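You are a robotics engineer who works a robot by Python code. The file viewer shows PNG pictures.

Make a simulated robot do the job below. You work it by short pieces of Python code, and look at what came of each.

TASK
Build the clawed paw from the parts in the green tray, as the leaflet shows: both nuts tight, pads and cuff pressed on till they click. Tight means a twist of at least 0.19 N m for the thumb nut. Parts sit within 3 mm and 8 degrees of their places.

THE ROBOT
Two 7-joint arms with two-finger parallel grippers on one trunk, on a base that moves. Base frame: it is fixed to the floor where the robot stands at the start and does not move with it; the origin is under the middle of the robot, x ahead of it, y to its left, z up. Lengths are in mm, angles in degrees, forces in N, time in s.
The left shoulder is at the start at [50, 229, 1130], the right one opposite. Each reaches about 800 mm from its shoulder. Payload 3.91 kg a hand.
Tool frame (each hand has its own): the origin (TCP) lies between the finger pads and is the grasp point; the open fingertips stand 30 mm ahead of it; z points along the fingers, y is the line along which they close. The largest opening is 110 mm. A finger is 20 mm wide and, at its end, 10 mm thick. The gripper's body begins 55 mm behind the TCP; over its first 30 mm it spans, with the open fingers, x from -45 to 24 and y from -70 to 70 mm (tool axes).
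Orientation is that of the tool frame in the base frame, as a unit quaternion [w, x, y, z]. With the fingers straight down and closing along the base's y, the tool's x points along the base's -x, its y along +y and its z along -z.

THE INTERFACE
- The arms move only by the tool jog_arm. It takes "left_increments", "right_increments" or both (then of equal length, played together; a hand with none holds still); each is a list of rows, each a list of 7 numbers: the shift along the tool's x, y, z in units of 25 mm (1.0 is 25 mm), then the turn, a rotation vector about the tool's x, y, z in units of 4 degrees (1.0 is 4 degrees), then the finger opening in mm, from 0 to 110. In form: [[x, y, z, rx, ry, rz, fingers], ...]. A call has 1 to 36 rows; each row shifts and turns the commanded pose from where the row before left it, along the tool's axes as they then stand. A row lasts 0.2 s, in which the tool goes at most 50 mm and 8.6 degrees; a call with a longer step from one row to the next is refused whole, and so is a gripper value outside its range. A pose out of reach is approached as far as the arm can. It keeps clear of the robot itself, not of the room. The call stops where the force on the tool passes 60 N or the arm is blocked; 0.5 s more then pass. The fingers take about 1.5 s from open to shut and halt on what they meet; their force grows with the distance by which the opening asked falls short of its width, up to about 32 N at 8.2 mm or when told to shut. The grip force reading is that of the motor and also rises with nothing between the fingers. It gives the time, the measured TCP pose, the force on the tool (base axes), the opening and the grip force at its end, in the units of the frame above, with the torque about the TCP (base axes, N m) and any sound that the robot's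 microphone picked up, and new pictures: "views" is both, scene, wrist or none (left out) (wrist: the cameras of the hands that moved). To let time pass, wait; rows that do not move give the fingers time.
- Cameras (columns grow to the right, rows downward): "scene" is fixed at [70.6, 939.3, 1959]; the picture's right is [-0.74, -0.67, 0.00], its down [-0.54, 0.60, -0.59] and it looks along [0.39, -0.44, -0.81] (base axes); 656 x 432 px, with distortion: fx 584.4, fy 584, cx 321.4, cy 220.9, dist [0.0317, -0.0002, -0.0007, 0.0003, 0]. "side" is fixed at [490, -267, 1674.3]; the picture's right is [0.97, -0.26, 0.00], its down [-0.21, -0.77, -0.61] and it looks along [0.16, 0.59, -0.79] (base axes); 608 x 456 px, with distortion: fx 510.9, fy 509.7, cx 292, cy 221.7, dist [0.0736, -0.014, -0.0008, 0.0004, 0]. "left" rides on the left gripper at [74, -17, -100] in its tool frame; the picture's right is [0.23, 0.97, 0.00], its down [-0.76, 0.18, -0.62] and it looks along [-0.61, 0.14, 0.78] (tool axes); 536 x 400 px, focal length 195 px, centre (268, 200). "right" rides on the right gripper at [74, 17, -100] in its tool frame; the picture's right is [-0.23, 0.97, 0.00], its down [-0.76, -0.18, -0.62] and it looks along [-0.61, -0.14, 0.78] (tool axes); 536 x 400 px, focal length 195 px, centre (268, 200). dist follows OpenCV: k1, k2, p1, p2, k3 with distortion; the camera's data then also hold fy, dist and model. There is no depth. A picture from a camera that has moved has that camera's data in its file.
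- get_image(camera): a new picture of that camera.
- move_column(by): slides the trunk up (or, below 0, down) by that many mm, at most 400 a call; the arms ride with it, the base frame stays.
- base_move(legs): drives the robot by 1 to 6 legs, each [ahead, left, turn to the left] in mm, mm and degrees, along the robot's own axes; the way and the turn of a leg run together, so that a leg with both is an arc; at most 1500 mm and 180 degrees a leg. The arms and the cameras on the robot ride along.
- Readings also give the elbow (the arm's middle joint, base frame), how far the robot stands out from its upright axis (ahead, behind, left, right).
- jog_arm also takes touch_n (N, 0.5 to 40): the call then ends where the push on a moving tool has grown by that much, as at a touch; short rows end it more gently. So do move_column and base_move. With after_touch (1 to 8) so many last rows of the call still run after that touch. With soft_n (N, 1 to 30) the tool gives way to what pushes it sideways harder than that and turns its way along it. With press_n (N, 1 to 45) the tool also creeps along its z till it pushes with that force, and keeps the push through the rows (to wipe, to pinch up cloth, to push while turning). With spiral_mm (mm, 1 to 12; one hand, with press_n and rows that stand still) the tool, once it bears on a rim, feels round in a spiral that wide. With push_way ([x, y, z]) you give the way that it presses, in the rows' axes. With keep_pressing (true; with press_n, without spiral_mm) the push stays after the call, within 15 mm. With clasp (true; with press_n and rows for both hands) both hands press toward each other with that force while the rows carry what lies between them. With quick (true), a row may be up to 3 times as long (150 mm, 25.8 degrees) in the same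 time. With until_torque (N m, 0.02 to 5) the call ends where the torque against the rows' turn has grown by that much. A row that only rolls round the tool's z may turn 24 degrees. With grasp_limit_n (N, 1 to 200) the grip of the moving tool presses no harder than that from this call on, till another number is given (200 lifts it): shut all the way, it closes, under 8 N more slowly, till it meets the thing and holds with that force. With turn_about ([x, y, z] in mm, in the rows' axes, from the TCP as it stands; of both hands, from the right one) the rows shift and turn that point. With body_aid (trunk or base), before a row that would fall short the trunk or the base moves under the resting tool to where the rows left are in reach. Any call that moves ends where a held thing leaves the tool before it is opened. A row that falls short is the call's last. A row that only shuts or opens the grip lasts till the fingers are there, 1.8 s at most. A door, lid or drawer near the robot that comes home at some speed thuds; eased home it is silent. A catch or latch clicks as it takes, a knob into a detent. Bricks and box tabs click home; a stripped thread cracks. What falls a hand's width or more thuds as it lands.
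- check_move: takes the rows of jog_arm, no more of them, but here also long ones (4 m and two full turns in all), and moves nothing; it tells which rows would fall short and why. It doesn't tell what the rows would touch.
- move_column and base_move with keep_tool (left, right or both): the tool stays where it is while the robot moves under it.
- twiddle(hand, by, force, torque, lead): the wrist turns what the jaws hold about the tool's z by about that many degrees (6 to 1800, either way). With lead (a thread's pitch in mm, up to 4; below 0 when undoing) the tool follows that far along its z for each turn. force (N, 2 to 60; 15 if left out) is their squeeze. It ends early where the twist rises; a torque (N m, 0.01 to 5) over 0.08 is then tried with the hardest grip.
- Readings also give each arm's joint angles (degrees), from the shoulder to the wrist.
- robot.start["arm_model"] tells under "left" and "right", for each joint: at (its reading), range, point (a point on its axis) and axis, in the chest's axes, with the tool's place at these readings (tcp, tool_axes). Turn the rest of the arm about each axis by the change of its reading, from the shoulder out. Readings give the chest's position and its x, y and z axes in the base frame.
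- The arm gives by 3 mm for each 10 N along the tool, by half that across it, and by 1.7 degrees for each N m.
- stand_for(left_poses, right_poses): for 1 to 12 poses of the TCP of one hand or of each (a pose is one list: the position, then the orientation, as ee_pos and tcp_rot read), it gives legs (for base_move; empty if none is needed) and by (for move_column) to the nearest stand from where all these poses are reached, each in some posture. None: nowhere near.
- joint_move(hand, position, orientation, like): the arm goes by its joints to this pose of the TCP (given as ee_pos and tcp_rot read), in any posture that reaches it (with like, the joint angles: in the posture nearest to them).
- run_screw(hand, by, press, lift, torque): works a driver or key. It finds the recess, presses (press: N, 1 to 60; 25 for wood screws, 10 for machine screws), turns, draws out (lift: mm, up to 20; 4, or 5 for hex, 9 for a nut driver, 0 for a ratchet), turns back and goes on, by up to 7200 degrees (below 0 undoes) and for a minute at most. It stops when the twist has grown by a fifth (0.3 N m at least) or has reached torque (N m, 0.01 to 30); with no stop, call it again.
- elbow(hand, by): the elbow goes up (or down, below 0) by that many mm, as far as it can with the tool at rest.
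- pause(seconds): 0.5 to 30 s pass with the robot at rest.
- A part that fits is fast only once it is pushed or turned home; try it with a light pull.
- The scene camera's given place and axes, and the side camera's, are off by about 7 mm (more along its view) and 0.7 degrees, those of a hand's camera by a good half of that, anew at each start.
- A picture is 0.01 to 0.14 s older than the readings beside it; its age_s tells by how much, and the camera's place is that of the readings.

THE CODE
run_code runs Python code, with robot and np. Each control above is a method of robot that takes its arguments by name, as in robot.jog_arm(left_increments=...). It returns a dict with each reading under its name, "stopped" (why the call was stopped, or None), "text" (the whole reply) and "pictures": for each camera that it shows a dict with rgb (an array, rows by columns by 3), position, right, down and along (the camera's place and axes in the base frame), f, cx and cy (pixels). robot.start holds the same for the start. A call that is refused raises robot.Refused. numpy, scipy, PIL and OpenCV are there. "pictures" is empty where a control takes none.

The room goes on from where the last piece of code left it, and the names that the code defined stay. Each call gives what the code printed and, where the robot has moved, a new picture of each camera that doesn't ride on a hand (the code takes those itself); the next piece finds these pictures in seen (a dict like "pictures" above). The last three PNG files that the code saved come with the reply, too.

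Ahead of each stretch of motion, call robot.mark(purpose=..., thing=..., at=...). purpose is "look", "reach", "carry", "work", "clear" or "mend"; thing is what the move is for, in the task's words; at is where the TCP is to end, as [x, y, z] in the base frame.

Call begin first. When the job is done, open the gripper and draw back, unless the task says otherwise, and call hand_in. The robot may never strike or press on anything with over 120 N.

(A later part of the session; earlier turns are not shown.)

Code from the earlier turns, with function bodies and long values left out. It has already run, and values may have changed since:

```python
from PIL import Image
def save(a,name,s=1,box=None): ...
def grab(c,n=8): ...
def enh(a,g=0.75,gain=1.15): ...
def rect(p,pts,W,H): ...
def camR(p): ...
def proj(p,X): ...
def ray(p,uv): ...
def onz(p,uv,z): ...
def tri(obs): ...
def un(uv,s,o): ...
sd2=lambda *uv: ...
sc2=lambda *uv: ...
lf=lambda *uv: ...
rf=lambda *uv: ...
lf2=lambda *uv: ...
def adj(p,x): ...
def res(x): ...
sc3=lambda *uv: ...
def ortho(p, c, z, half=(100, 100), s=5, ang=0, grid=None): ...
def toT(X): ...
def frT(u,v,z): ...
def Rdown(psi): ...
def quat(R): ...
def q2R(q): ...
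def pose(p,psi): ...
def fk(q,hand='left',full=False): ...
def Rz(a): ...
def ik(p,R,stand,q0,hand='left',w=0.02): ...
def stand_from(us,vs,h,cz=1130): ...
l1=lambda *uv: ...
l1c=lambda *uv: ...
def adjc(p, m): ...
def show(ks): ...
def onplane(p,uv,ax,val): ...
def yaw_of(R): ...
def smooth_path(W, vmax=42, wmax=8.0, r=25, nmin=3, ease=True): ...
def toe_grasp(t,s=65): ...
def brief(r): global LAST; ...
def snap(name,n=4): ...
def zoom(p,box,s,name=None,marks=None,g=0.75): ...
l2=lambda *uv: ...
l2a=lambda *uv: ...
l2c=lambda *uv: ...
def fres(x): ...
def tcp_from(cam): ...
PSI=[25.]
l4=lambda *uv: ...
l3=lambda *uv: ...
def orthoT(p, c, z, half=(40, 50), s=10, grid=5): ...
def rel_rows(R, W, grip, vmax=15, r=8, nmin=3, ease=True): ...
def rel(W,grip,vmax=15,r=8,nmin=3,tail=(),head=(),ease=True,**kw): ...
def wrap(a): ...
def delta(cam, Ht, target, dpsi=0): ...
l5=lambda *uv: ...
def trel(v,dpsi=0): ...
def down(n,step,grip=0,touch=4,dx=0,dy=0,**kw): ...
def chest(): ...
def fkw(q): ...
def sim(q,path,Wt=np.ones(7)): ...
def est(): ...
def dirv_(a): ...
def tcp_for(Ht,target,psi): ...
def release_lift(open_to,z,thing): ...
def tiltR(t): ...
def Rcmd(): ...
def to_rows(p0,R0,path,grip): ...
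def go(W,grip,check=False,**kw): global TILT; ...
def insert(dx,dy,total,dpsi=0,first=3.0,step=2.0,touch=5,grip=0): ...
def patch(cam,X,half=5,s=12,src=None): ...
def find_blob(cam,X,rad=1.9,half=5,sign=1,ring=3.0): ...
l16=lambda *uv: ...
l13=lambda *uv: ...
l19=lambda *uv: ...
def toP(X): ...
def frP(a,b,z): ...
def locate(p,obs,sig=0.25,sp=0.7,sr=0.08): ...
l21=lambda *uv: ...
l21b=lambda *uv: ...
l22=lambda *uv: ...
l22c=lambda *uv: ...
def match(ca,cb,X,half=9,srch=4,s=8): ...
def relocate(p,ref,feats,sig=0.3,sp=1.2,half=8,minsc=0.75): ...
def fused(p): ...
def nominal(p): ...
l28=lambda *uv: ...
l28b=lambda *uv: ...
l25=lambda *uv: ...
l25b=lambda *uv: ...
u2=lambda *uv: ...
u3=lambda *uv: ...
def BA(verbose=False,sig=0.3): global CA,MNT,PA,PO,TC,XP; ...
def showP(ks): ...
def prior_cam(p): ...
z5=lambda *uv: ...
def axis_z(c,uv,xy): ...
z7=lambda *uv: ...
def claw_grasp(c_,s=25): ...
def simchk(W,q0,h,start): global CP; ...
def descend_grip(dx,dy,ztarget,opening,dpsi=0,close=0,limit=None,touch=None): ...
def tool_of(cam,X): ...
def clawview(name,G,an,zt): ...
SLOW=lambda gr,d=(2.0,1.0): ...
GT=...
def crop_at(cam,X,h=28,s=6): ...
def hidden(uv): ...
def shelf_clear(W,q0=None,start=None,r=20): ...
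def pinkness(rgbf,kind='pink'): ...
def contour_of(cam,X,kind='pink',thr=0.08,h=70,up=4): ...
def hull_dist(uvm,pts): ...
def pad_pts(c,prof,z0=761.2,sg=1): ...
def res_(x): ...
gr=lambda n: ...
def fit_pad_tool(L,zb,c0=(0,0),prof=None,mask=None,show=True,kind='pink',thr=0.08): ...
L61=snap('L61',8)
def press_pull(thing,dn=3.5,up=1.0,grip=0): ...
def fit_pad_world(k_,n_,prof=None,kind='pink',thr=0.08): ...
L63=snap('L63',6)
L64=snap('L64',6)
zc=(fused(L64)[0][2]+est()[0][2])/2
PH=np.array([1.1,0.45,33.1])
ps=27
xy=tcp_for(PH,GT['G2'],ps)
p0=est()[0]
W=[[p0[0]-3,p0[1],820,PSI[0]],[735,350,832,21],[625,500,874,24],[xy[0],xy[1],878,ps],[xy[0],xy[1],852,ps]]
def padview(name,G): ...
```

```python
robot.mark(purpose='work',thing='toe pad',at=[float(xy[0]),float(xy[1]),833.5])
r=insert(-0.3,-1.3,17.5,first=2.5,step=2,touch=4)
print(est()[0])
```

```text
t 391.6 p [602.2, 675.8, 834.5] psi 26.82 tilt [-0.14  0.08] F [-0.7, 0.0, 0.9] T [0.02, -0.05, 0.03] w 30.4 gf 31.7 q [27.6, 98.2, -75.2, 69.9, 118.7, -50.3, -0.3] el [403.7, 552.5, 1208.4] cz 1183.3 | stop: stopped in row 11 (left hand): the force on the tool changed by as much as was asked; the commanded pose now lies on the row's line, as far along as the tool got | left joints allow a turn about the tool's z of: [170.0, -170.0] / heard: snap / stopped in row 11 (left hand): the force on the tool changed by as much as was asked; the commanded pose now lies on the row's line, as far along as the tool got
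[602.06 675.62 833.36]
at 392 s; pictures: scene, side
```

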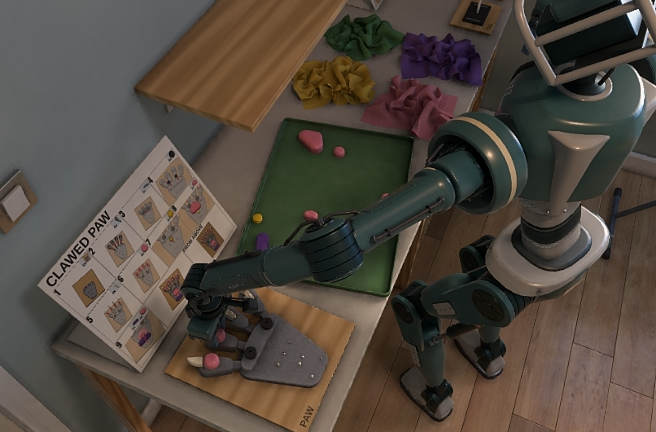

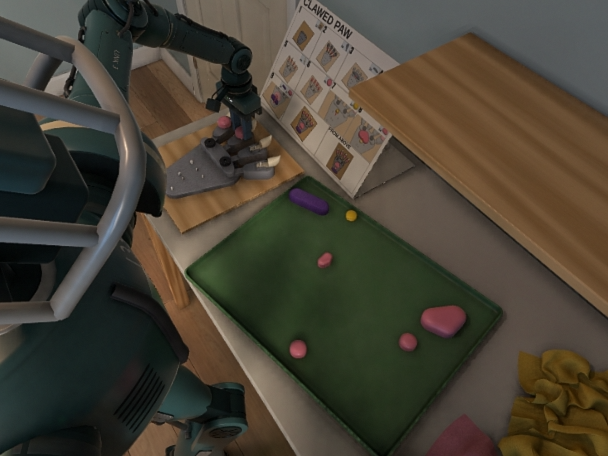

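```python
r=press_pull('toe pad',dn=3.5,up=1.6)
if r['left_contact_force'][2]<-1.8:
    release_lift(42,886,'toe pad')
    p0=est()[0]
    robot.mark(purpose='reach',thing='toe pad',at=[792.6,70.8,793.5])
    W=[[p0[0],p0[1],886,PSI[0]],[650,490,872,22],[735,270,834,16],[792.6,70.8,828,12],[792.6,70.8,817,12]]
    print(shelf_clear(W)[0])
    r=go(W,42,r=20,tail=SLOW(42))
    L66=snap('L66',6); save(enh(L66['rgb']),'a.png',2.5)
    zc=(fused(L66)[0][2]+est()[0][2])/2; print(zc)
    cpad=fit_pad_tool(L66,zc-761.2,c0=(2.0,0.7))
```

```text
t 392.5 p [602.3, 675.7, 834.5] psi 26.82 tilt [-0.14  0.08] F [-1.8, 1.0, 6.2] T [-0.07, -0.03, -0.06] w 30.4 gf 31.9 q [27.6, 98.0, -75.1, 69.7, 118.5, -50.3, -0.3] el [403.7, 552.5, 1208.4] cz 1183.4 | stop: None | left joints allow a turn about the tool's z of: [170.0, -170.0]
t 393.6 p [602.3, 675.7, 834.5] psi 26.82 tilt [-0.25  0.06] F [-1.3, -0.4, -4.2] T [0.06, -0.06, -0.04] w 30.4 gf 31.9 q [27.6, 98.3, -75.1, 70.1, 118.6, -50.2, -0.3] el [399.7, 550.0, 1210.2] cz 1183.3 | stop: None | left joints allow a turn about the tool's z of: [170.0, -170.0]
t 394.6 p [602.4, 675.9, 834.7] psi 26.82 tilt [-0.25  0.06] F [0.1, 0.7, -0.7] T [0.0, 0.0, -0.03] w 42.3 gf 0.1 q [27.6, 98.2, -75.1, 69.9, 118.7, -50.3, -0.4] el [399.7, 550.0, 1210.2] cz 1183.3 | stop: None | left joints allow a turn about the tool's z of: [170.0, -170.0]
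[326. 323. 288. 251. 214. 179. 146. 117.  97.  91.  94.  97. 100. 102. 104. 106. 108. 111. 118.]
t 399.1 p [793.1, 71.9, 818.6] psi 12.06 tilt [ 0.04 -0.34] F [0.2, 0.3, -0.4] T [-0.02, 0.05, 0.01] w 42.3 gf 0.0 q [52.2, 23.0, -61.6, 75.9, 54.1, -91.0, 66.1] el [606.4, 305.2, 1013.1] cz 1183.6 | stop: None | left joints allow a turn about the tool's z of: [240.0, -150.0]
L66 cam in tool [ 73.77 -18.69 -99.54]
817.8136010351116
centre [-0.42  1.32] inliers 141 / 154 med 0.0441683918143958
at 399 s; pictures: scene, side, a.png, b.png
```

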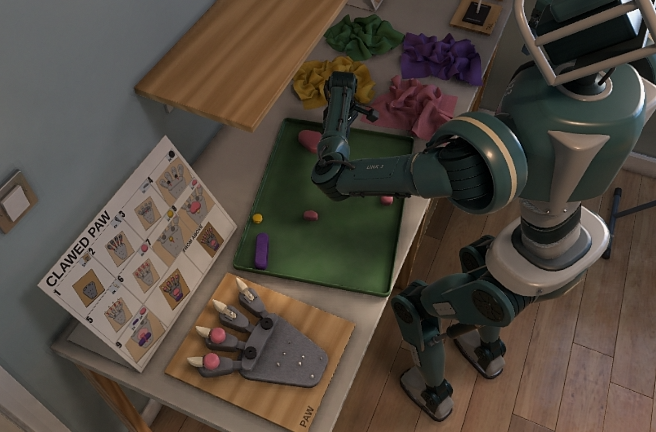

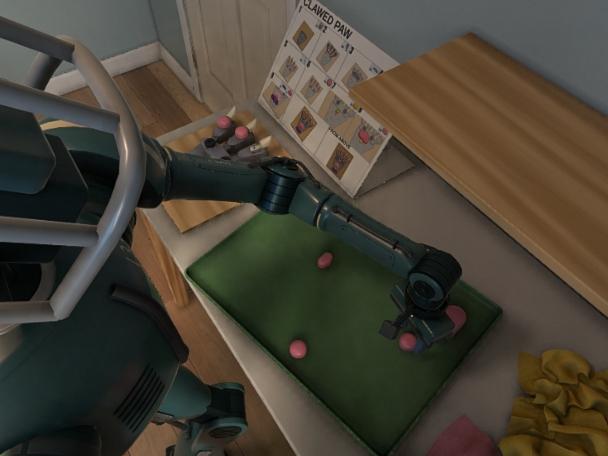

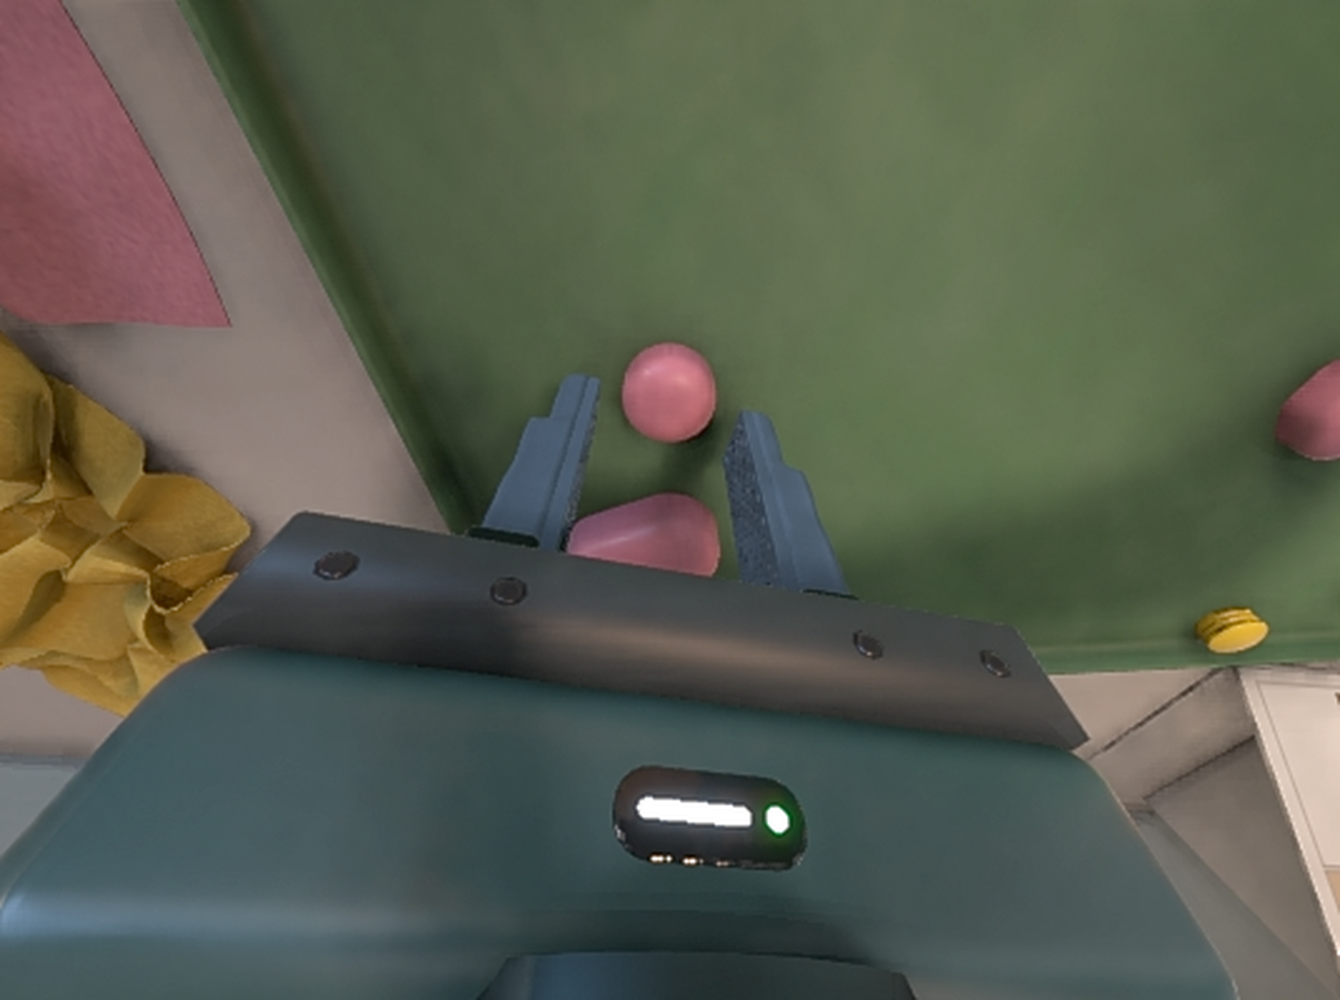

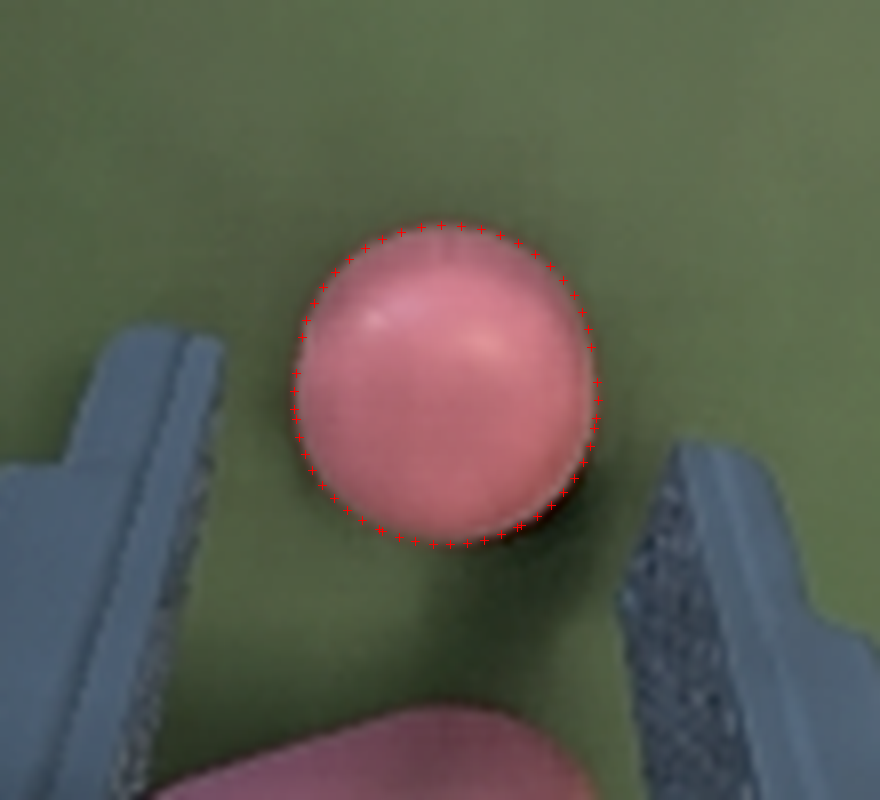

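```python
r=descend_grip(-0.3,0.8,793.8,42)
L67=snap('L67',6)
zc=(fused(L67)[0][2]+est()[0][2])/2; print(zc)
cpad=fit_pad_tool(L67,zc-761.2,c0=(2.0,0.7)); zb=zc-761.2
```

```text
t 400.9 p [793.0, 71.3, 793.4] psi 11.82 tilt [0.1  0.13] F [0.0, 0.8, 3.6] T [0.04, 0.0, -0.01] w 30.1 gf 31.3 q [50.7, 21.8, -62.4, 72.8, 52.5, -88.2, 65.0] el [600.5, 301.1, 1005.2] cz 1183.6 | stop: None | left joints allow a turn about the tool's z of: [240.0, -150.0]
L67 cam in tool [  74.28  -18.46 -100.  ]
793.0225570648661
centre [-0.64  0.43] inliers 137 / 172 med -0.08140391728627638
at 401 s; pictures: scene, side, b.png
```

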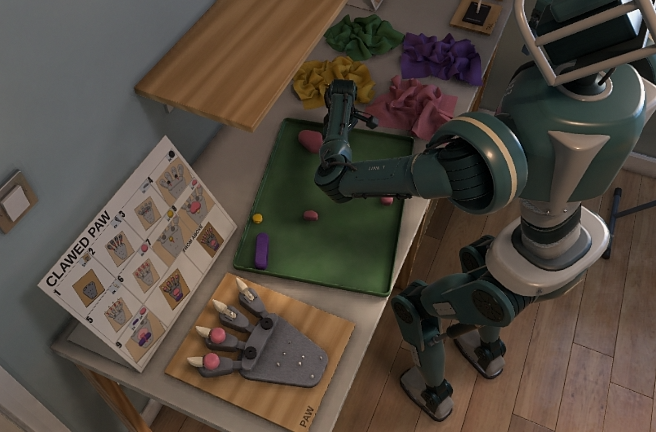

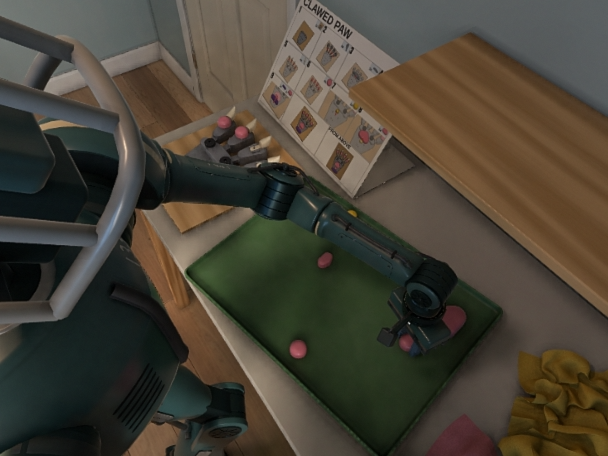

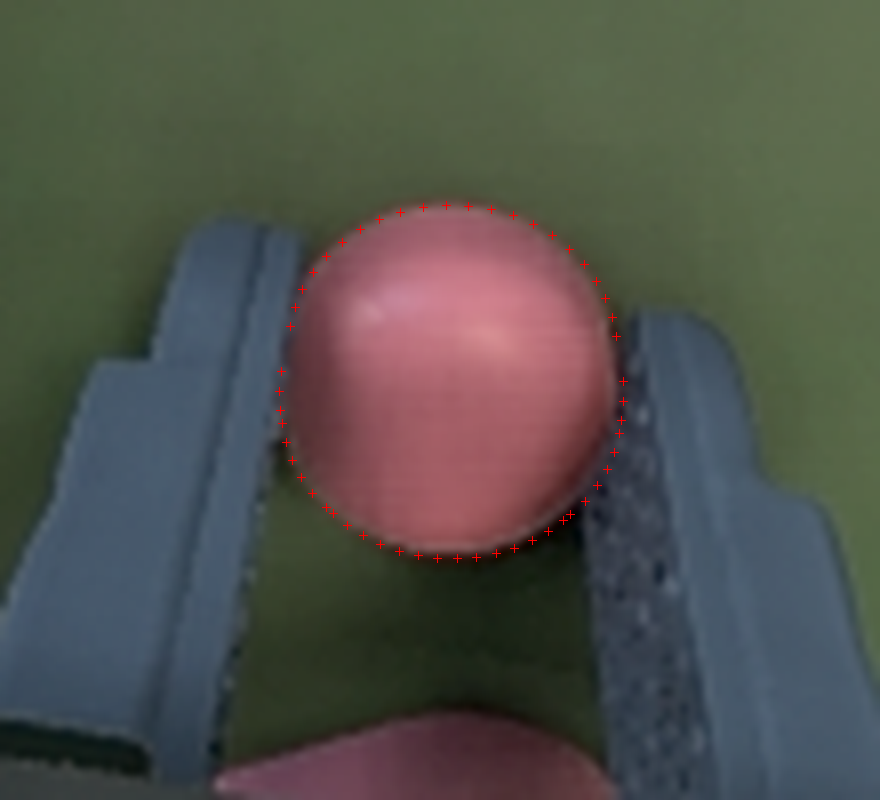

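```python
PH=np.array([-0.5,0.4,32.0]); ps=12
xy=tcp_for(PH,GT['G3'],ps); print(xy)
p0=est()[0]
robot.mark(purpose='carry',thing='toe pad',at=[float(xy[0]),float(xy[1]),832.5])
W=[[p0[0]-2,p0[1]+2,828,PSI[0]],[715,290,842,12],[640,490,876,12],[xy[0],xy[1],877,ps],[xy[0],xy[1],853,ps]]
print(shelf_clear(W)[0])
r=go(W,0,r=20,tail=SLOW(0))
L68,c68=padview('L68','G3')
```

```text
[619.69 618.8 ]
[127. 110. 108. 107. 106. 104. 103. 101.  98. 100. 117. 144. 176. 210. 246. 269. 272.]
t 405.0 p [618.7, 618.4, 848.8] psi 11.93 tilt [-0.13  0.1 ] F [-0.1, -0.1, -0.5] T [0.02, 0.0, -0.03] w 30.3 gf 32.0 q [25.8, 101.5, -69.3, 83.9, 109.0, -49.7, 0.2] el [391.9, 550.6, 1228.0] cz 1186.5 | stop: None | left joints allow a turn about the tool's z of: [170.0, -170.0]
L68 cam in tool [  74.89  -18.64 -101.01]
[618.2  617.6  849.05] [618.53 617.87 848.7 ]
peg by camera pose [-2.24  1.18 39.05] by est [-1.91  0.99 38.7 ]
at 405 s; pictures: scene, side, a.png, b.png
```

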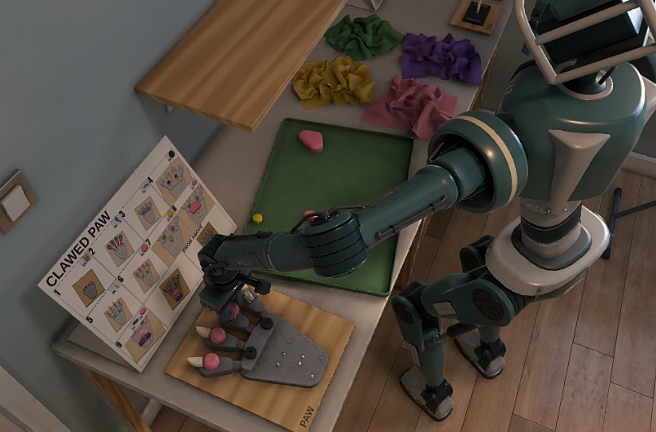

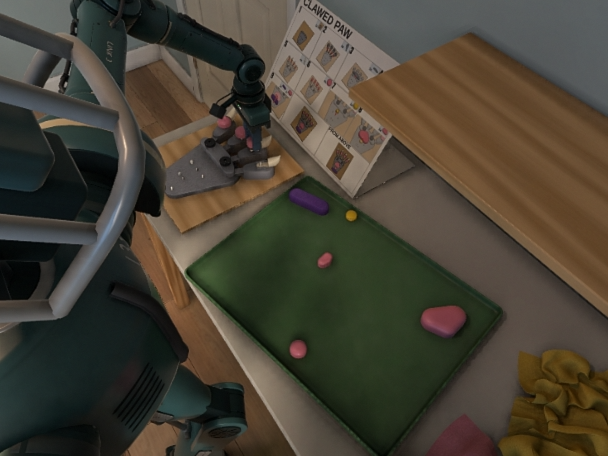

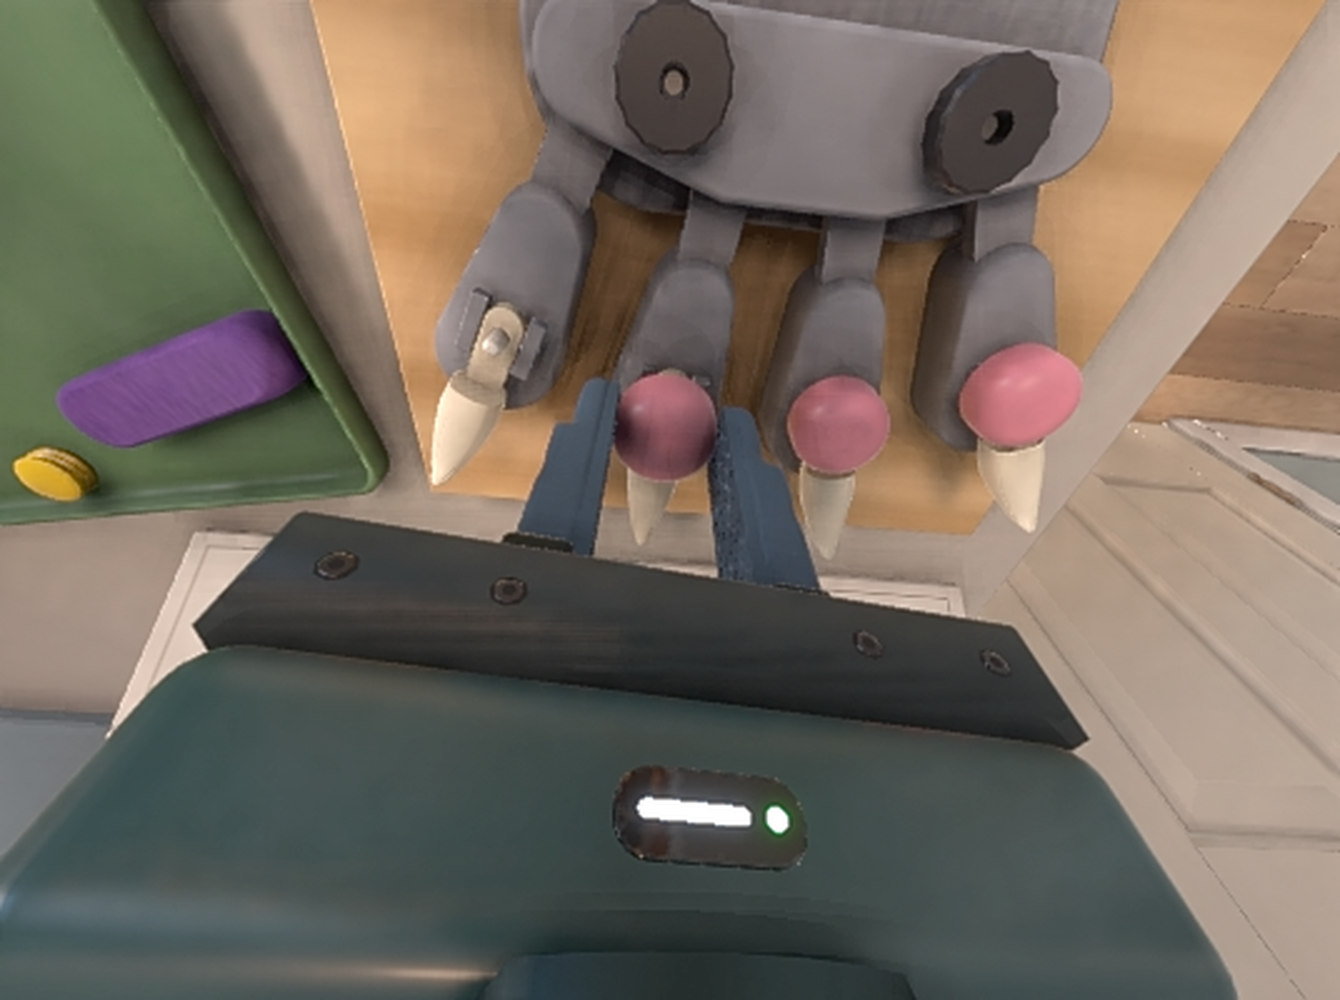

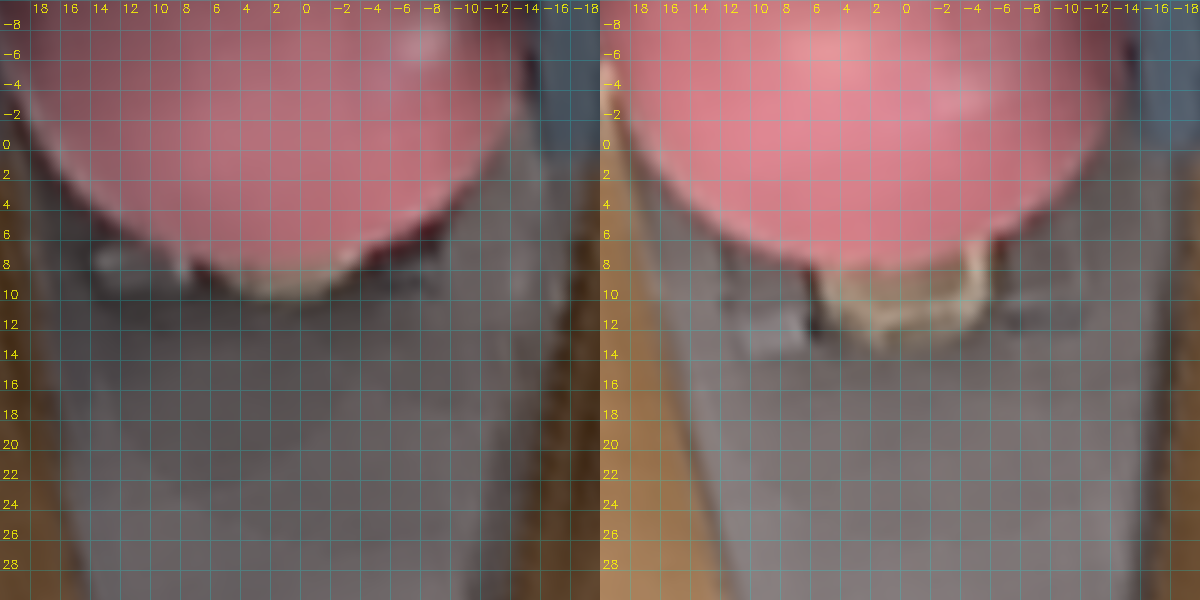

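```python
robot.mark(purpose='work',thing='toe pad',at=[float(xy[0]),float(xy[1]),832.5])
r=insert(-1.2,1.0,20,first=4,step=2,touch=4)
print(est()[0])
```

```text
t 407.8 p [619.8, 619.4, 833.4] psi 12.06 tilt [-0.01  0.11] F [0.0, 0.2, 0.3] T [-0.02, -0.08, 0.06] w 30.3 gf 32.4 q [25.3, 99.3, -70.0, 81.7, 109.0, -48.3, -0.5] el [401.9, 550.0, 1218.0] cz 1186.5 | stop: stopped in row 11 (left hand): the force on the tool changed by as much as was asked; the commanded pose now lies on the row's line, as far along as the tool got | left joints allow a turn about the tool's z of: [170.0, -170.0] / heard: snap / stopped in row 11 (left hand): the force on the tool changed by as much as was asked; the commanded pose now lies on the row's line, as far along as the tool got
[619.89 619.51 833.27]
at 408 s; pictures: scene, side
```

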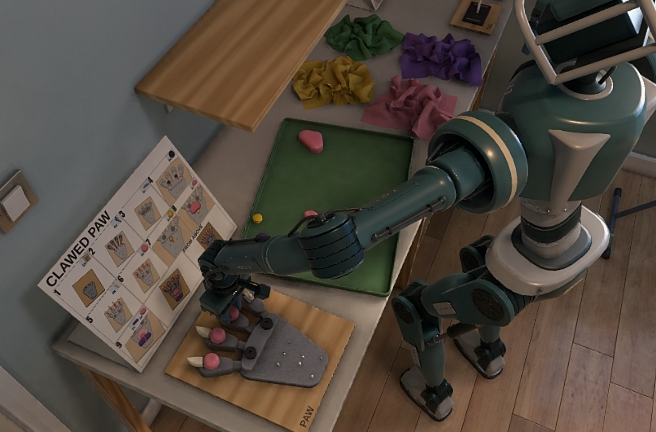

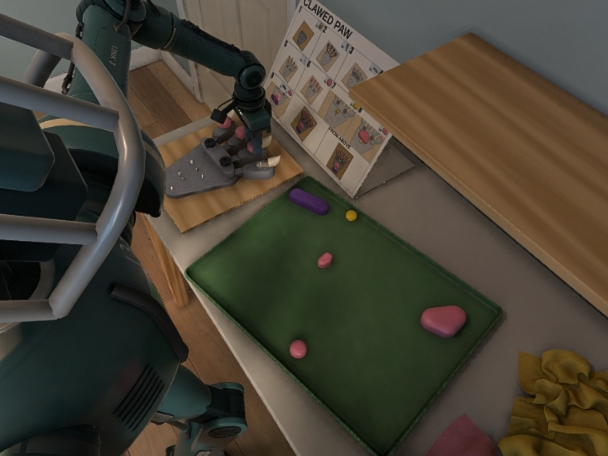

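```python
r=press_pull('toe pad',dn=3.5,up=1.6)
if r['left_contact_force'][2]<-1.8:
    release_lift(42,886,'toe pad')
    p0=est()[0]
    robot.mark(purpose='reach',thing='toe pad',at=[590.3,111.0,793.5])
    W=[[p0[0],p0[1],886,PSI[0]],[622,430,868,8],[590.3,111.0,838,2],[590.3,111.0,818,2]]
    rows=go(W,42,check=True,r=20,tail=SLOW(42))
    if 'every row is in reach' in robot.check_move(left_increments=rows)['text']:
        r=go(W,42,r=20,tail=SLOW(42))
        L69=snap('L69',6); save(enh(L69['rgb']),'a.png',2.5)
        zc=(fused(L69)[0][2]+est()[0][2])/2; print(zc)
        cpad=fit_pad_tool(L69,zc-761.2,c0=(2.0,0.7))
```

```text
t 408.6 p [619.8, 619.4, 833.4] psi 12.06 tilt [-0.01  0.11] F [-1.5, -0.6, 6.4] T [-0.09, -0.05, -0.02] w 30.3 gf 32.5 q [25.2, 99.2, -70.0, 81.5, 109.1, -48.4, -0.6] el [400.2, 552.2, 1214.8] cz 1186.7 | stop: None | left joints allow a turn about the tool's z of: [170.0, -170.0]
t 409.7 p [619.8, 619.4, 833.5] psi 11.93 tilt [0. 0.] F [-0.5, -0.4, -5.3] T [-0.01, -0.07, 0.0] w 30.3 gf 31.5 q [25.2, 99.4, -70.0, 81.9, 109.0, -48.3, -0.5] el [399.9, 554.1, 1219.9] cz 1186.8 | stop: None | left joints allow a turn about the tool's z of: [170.0, -170.0]
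t 411.1 p [620.0, 619.6, 833.6] psi 12.06 tilt [-0.01  0.11] F [0.3, 1.0, -0.2] T [0.0, -0.03, 0.01] w 42.3 gf 0.1 q [25.2, 99.3, -70.0, 81.7, 109.0, -48.4, -0.6] el [402.0, 549.6, 1217.2] cz 1186.9 | stop: None | left joints allow a turn about the tool's z of: [170.0, -170.0]
18 every row is in reach
t 415.1 p [591.0, 110.6, 816.2] psi 2.18 tilt [ 0.23 -0.22] F [-0.9, -1.0, -0.2] T [0.02, 0.02, 0.02] w 42.3 gf 0.0 q [32.0, 40.0, -64.4, 122.9, 45.7, -97.4, 82.2] el [520.3, 404.5, 979.6] cz 1187.1 | stop: None | left joints allow a turn about the tool's z of: [290.0, -110.0]
L69 cam in tool [  77.2   -17.17 -100.53]
816.7054445372065
centre [-1.61  0.05] inliers 120 / 154 med 0.05501117149361856
at 415 s; pictures: scene, side, a.png, b.png
```

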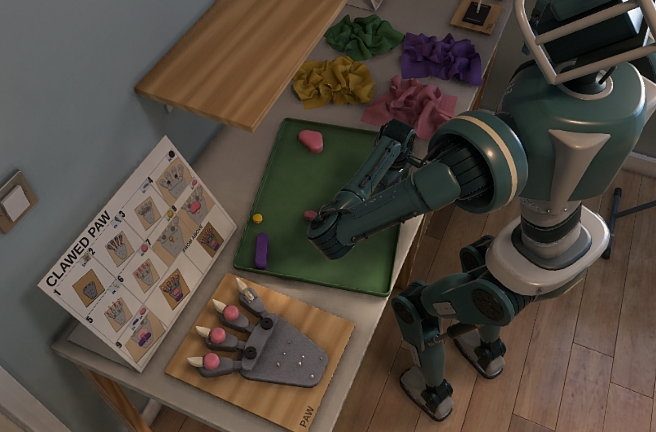

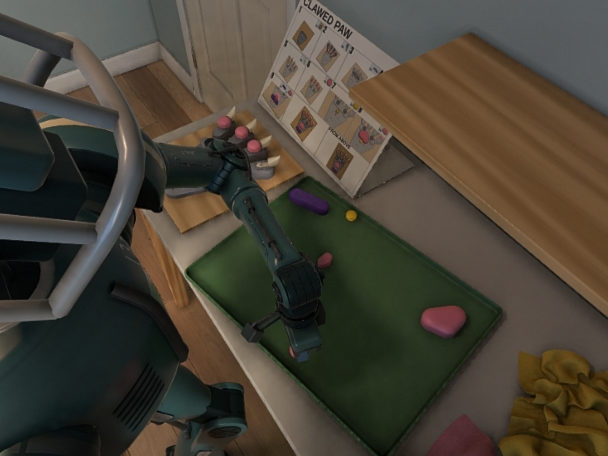

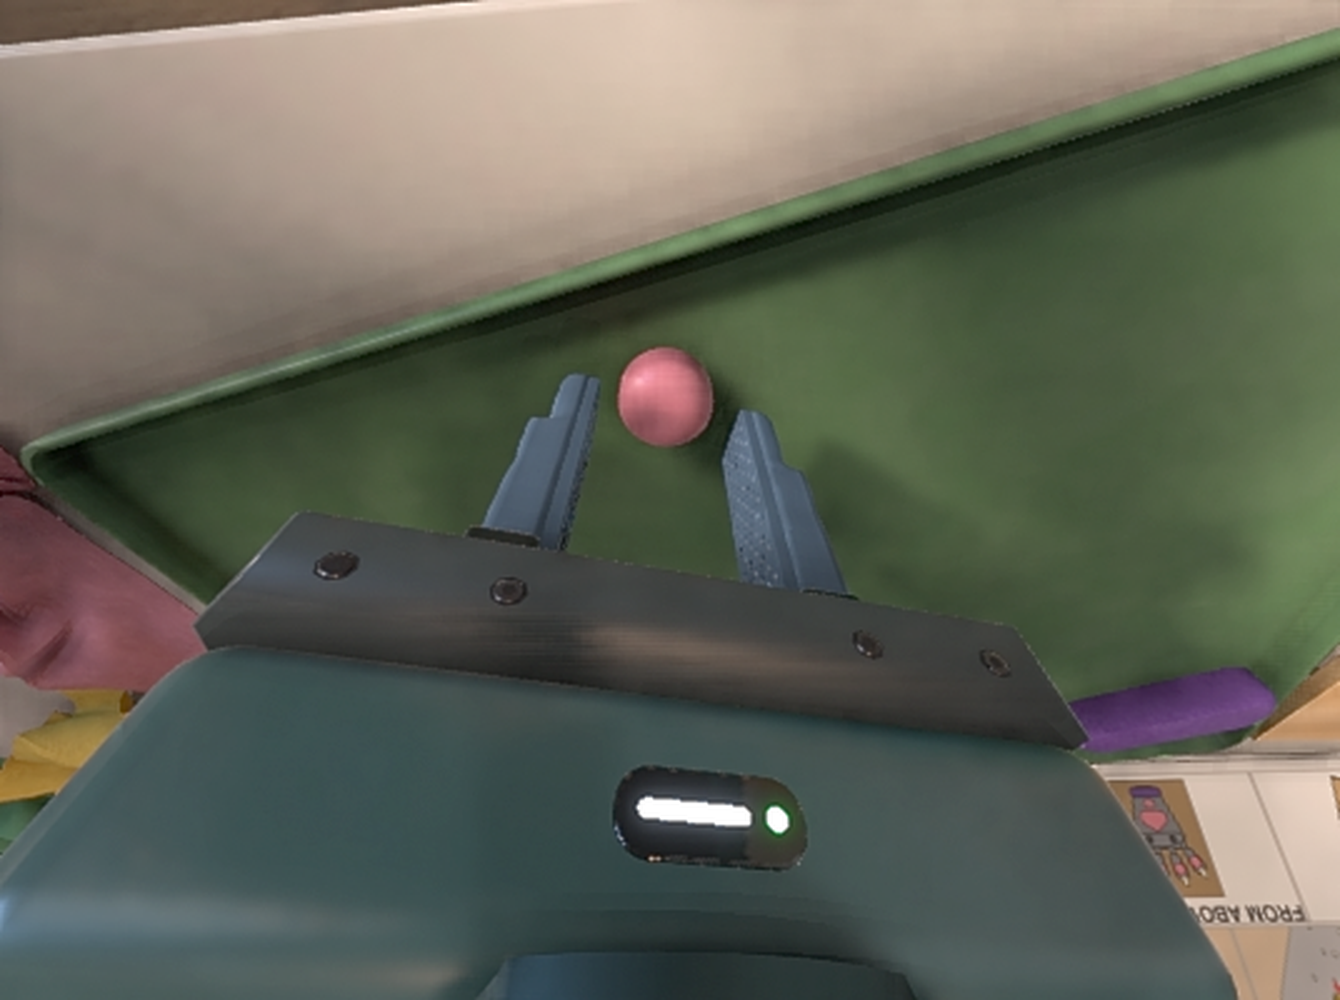

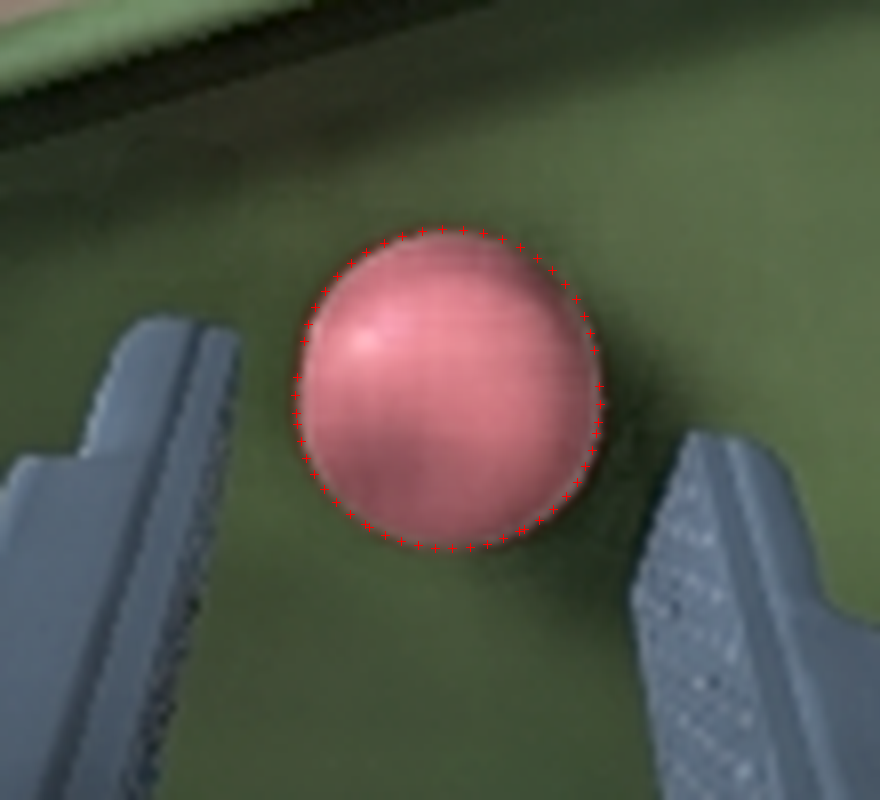

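```python
r=descend_grip(-1.2,-0.3,794.0,42)
L70=snap('L70',6)
zc=(fused(L70)[0][2]+est()[0][2])/2; print(zc)
cpad=fit_pad_tool(L70,zc-761.2,c0=(2.0,0.7)); zb=zc-761.2
```

```text
t 417.0 p [590.7, 111.2, 794.2] psi 2.06 tilt [0.23 0.  ] F [-0.3, -0.1, 3.1] T [0.02, 0.03, -0.02] w 30.4 gf 32.0 q [30.5, 39.6, -65.6, 119.8, 43.4, -94.4, 80.7] el [519.9, 399.3, 974.5] cz 1187.1 | stop: None | left joints allow a turn about the tool's z of: [290.0, -140.0]
L70 cam in tool [  73.71  -18.45 -100.09]
794.6112492464022
centre [-0.41 -0.2 ] inliers 126 / 172 med -0.11641151785995807
at 417 s; pictures: scene, side, b.png
```

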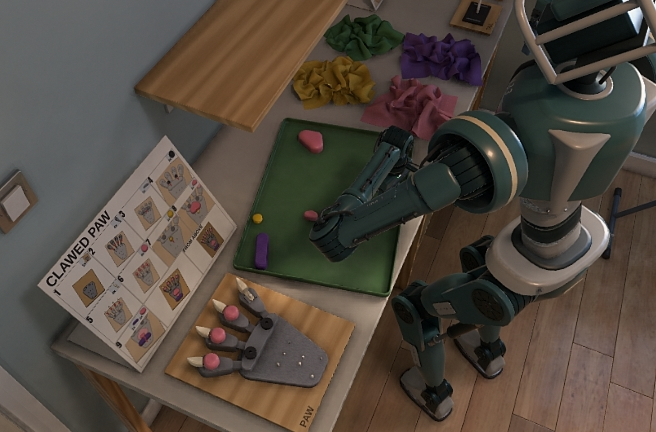

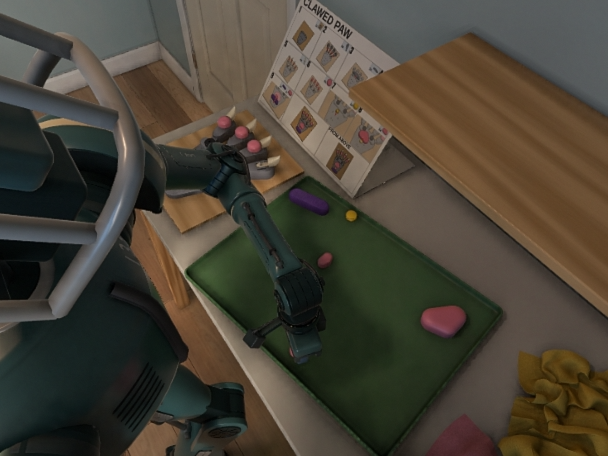

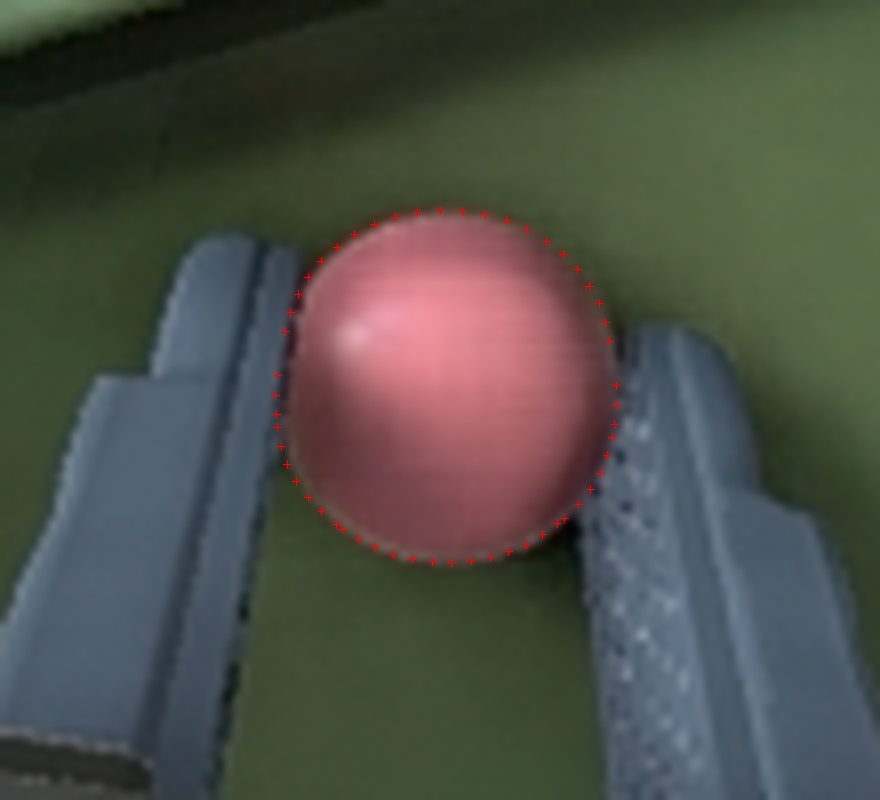

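```python
PH=np.array([-0.5,0.3,33.1]); ps=-3
xy=tcp_for(PH,GT['G4'],ps); print(xy)
p0=est()[0]
robot.mark(purpose='carry',thing='toe pad',at=[float(xy[0]),float(xy[1]),833.5])
W=[[p0[0]+1,p0[1]+2,830,PSI[0]],[615,420,868,0],[xy[0],xy[1],876,ps],[xy[0],xy[1],853.5,ps]]
r=go(W,0,r=20,tail=SLOW(0))
L71,c71=padview('L71','G4')
```

```text
[622.88 561.13]
t 420.5 p [624.4, 562.2, 847.7] psi -3.21 tilt [ 0.23 -0.01] F [-0.4, -0.2, -0.1] T [0.03, 0.0, 0.02] w 30.4 gf 31.6 q [22.9, 102.6, -64.9, 95.2, 100.8, -48.1, -1.0] el [394.6, 547.5, 1232.9] cz 1185.5 | stop: None | left joints allow a turn about the tool's z of: [170.0, -170.0]
L71 cam in tool [  73.75  -18.97 -101.5 ]
[624.22 561.4  848.17] [624.25 561.53 847.71]
peg by camera pose [ 0.98 -0.06 38.16] by est [ 0.99 -0.2  37.71]
at 421 s; pictures: scene, side, a.png, b.png
```

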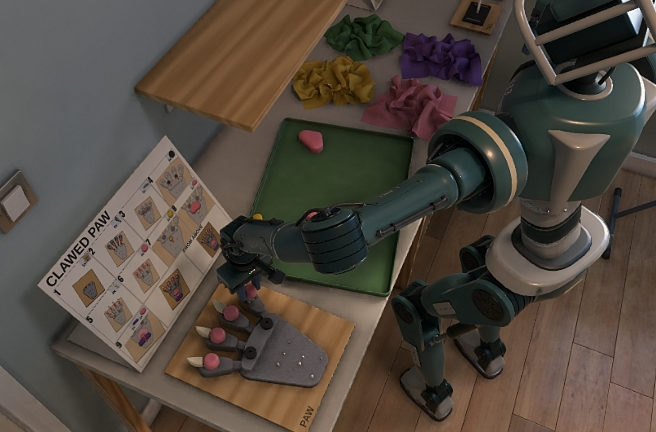

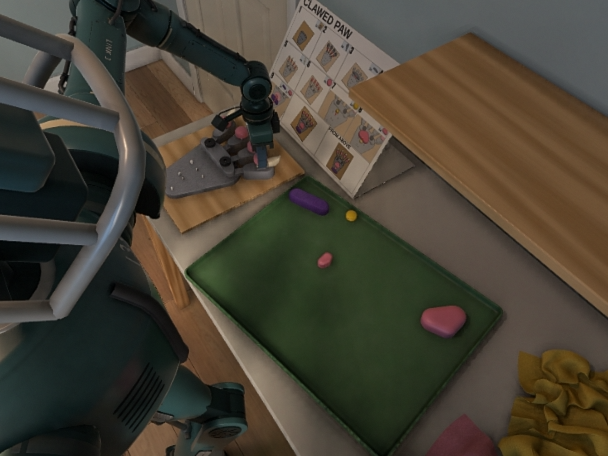

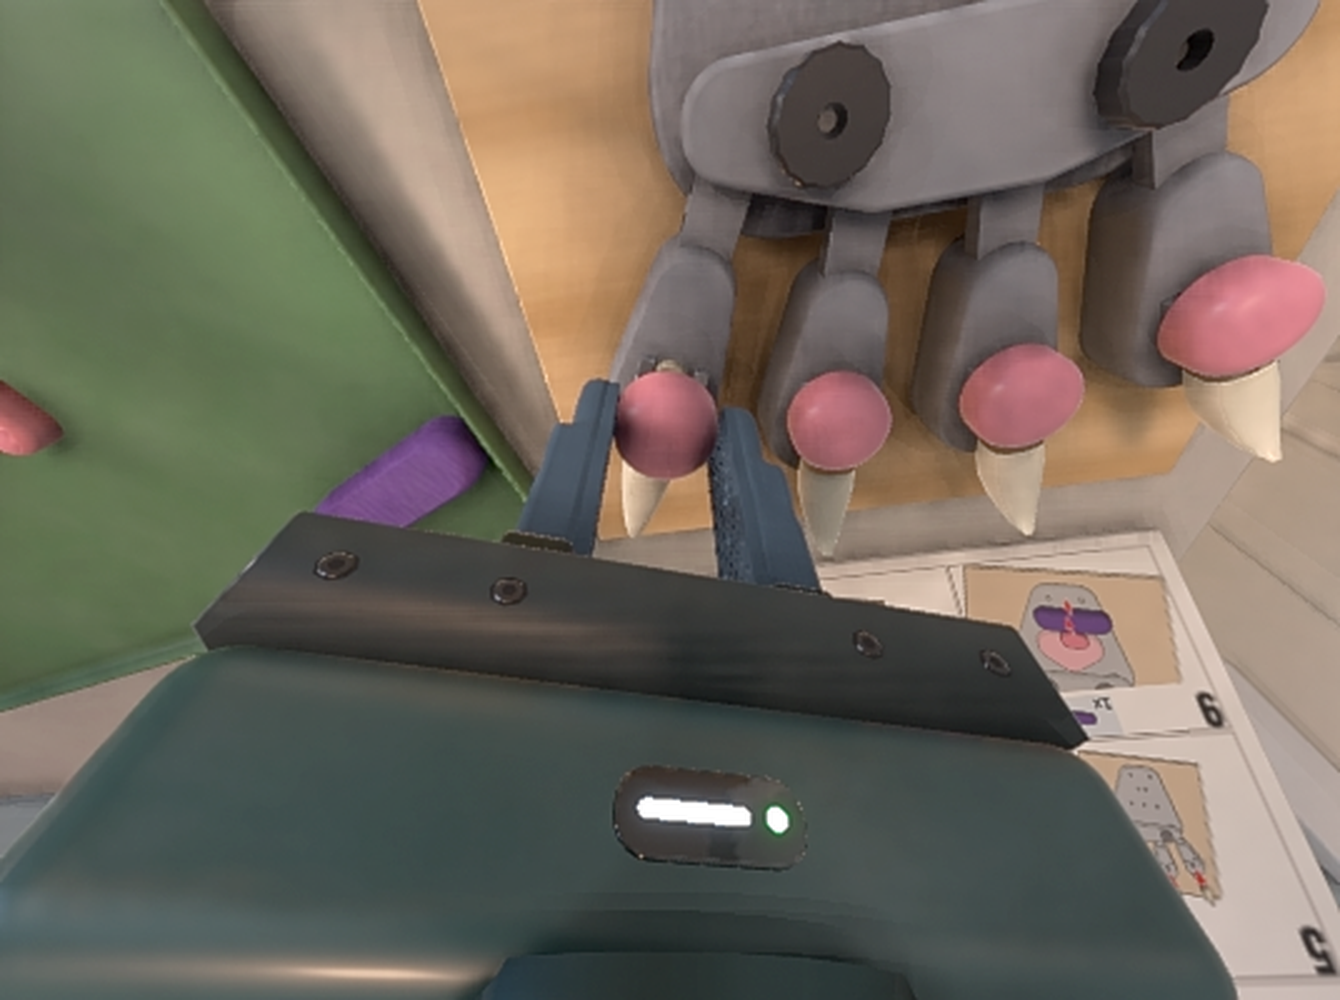

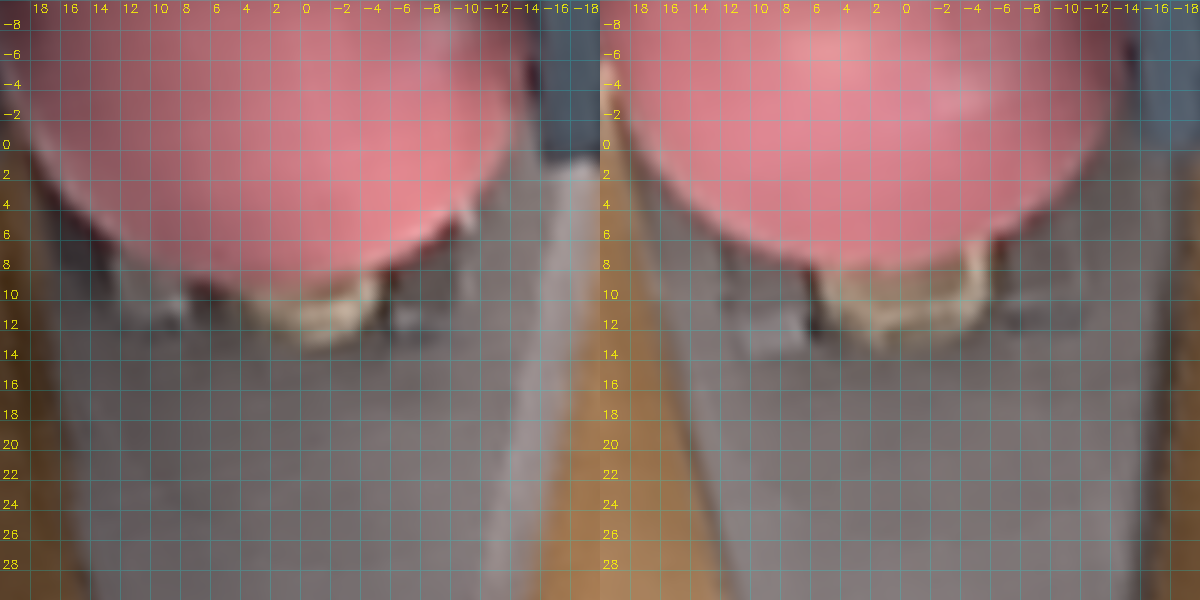

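```python
robot.mark(purpose='work',thing='toe pad',at=[float(xy[0]),float(xy[1]),833.5])
r=insert(1.3,0.0,18,first=3,step=2,touch=4)
print(est()[0])
if 'snap' in r['text']:
    r=press_pull('toe pad',dn=3.5,up=1.6)
L72=snap('L72',6); save(enh(L72['rgb']),'a.png',2.5)
```

```text
t 423.4 p [622.5, 559.7, 833.4] psi -3.21 tilt [0.23 0.11] F [-0.9, -0.2, 1.2] T [0.11, -0.04, 0.01] w 30.4 gf 32.6 q [22.1, 100.9, -65.7, 94.0, 99.7, -46.4, -0.6] el [401.7, 548.8, 1226.3] cz 1185.4 | stop: stopped in row 11 (left hand): the force on the tool changed by as much as was asked; the commanded pose now lies on the row's line, as far along as the tool got | left joints allow a turn about the tool's z of: [170.0, -170.0] / heard: snap / stopped in row 11 (left hand): the force on the tool changed by as much as was asked; the commanded pose now lies on the row's line, as far along as the tool got
[622.73 560.74 833.08]
t 424.2 p [622.6, 559.7, 833.3] psi -3.09 tilt [0.12 0.11] F [-2.1, 1.0, 9.1] T [0.08, -0.01, 0.01] w 30.4 gf 31.7 q [22.1, 100.5, -65.5, 93.6, 99.7, -47.1, -0.6] el [399.8, 549.2, 1223.9] cz 1185.8 | stop: None | left joints allow a turn about the tool's z of: [170.0, -170.0]
t 425.3 p [622.7, 559.7, 833.3] psi -3.09 tilt [0.   0.11] F [-1.4, 1.8, -1.7] T [0.17, -0.05, 0.0] w 30.4 gf 31.4 q [22.1, 100.7, -65.4, 93.8, 99.7, -47.1, -0.6] el [398.6, 549.2, 1224.6] cz 1184.8 | stop: None | left joints allow a turn about the tool's z of: [170.0, -170.0]
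L72 cam in tool [  73.58  -15.29 -100.63]
at 425 s; pictures: scene, side, a.png
```

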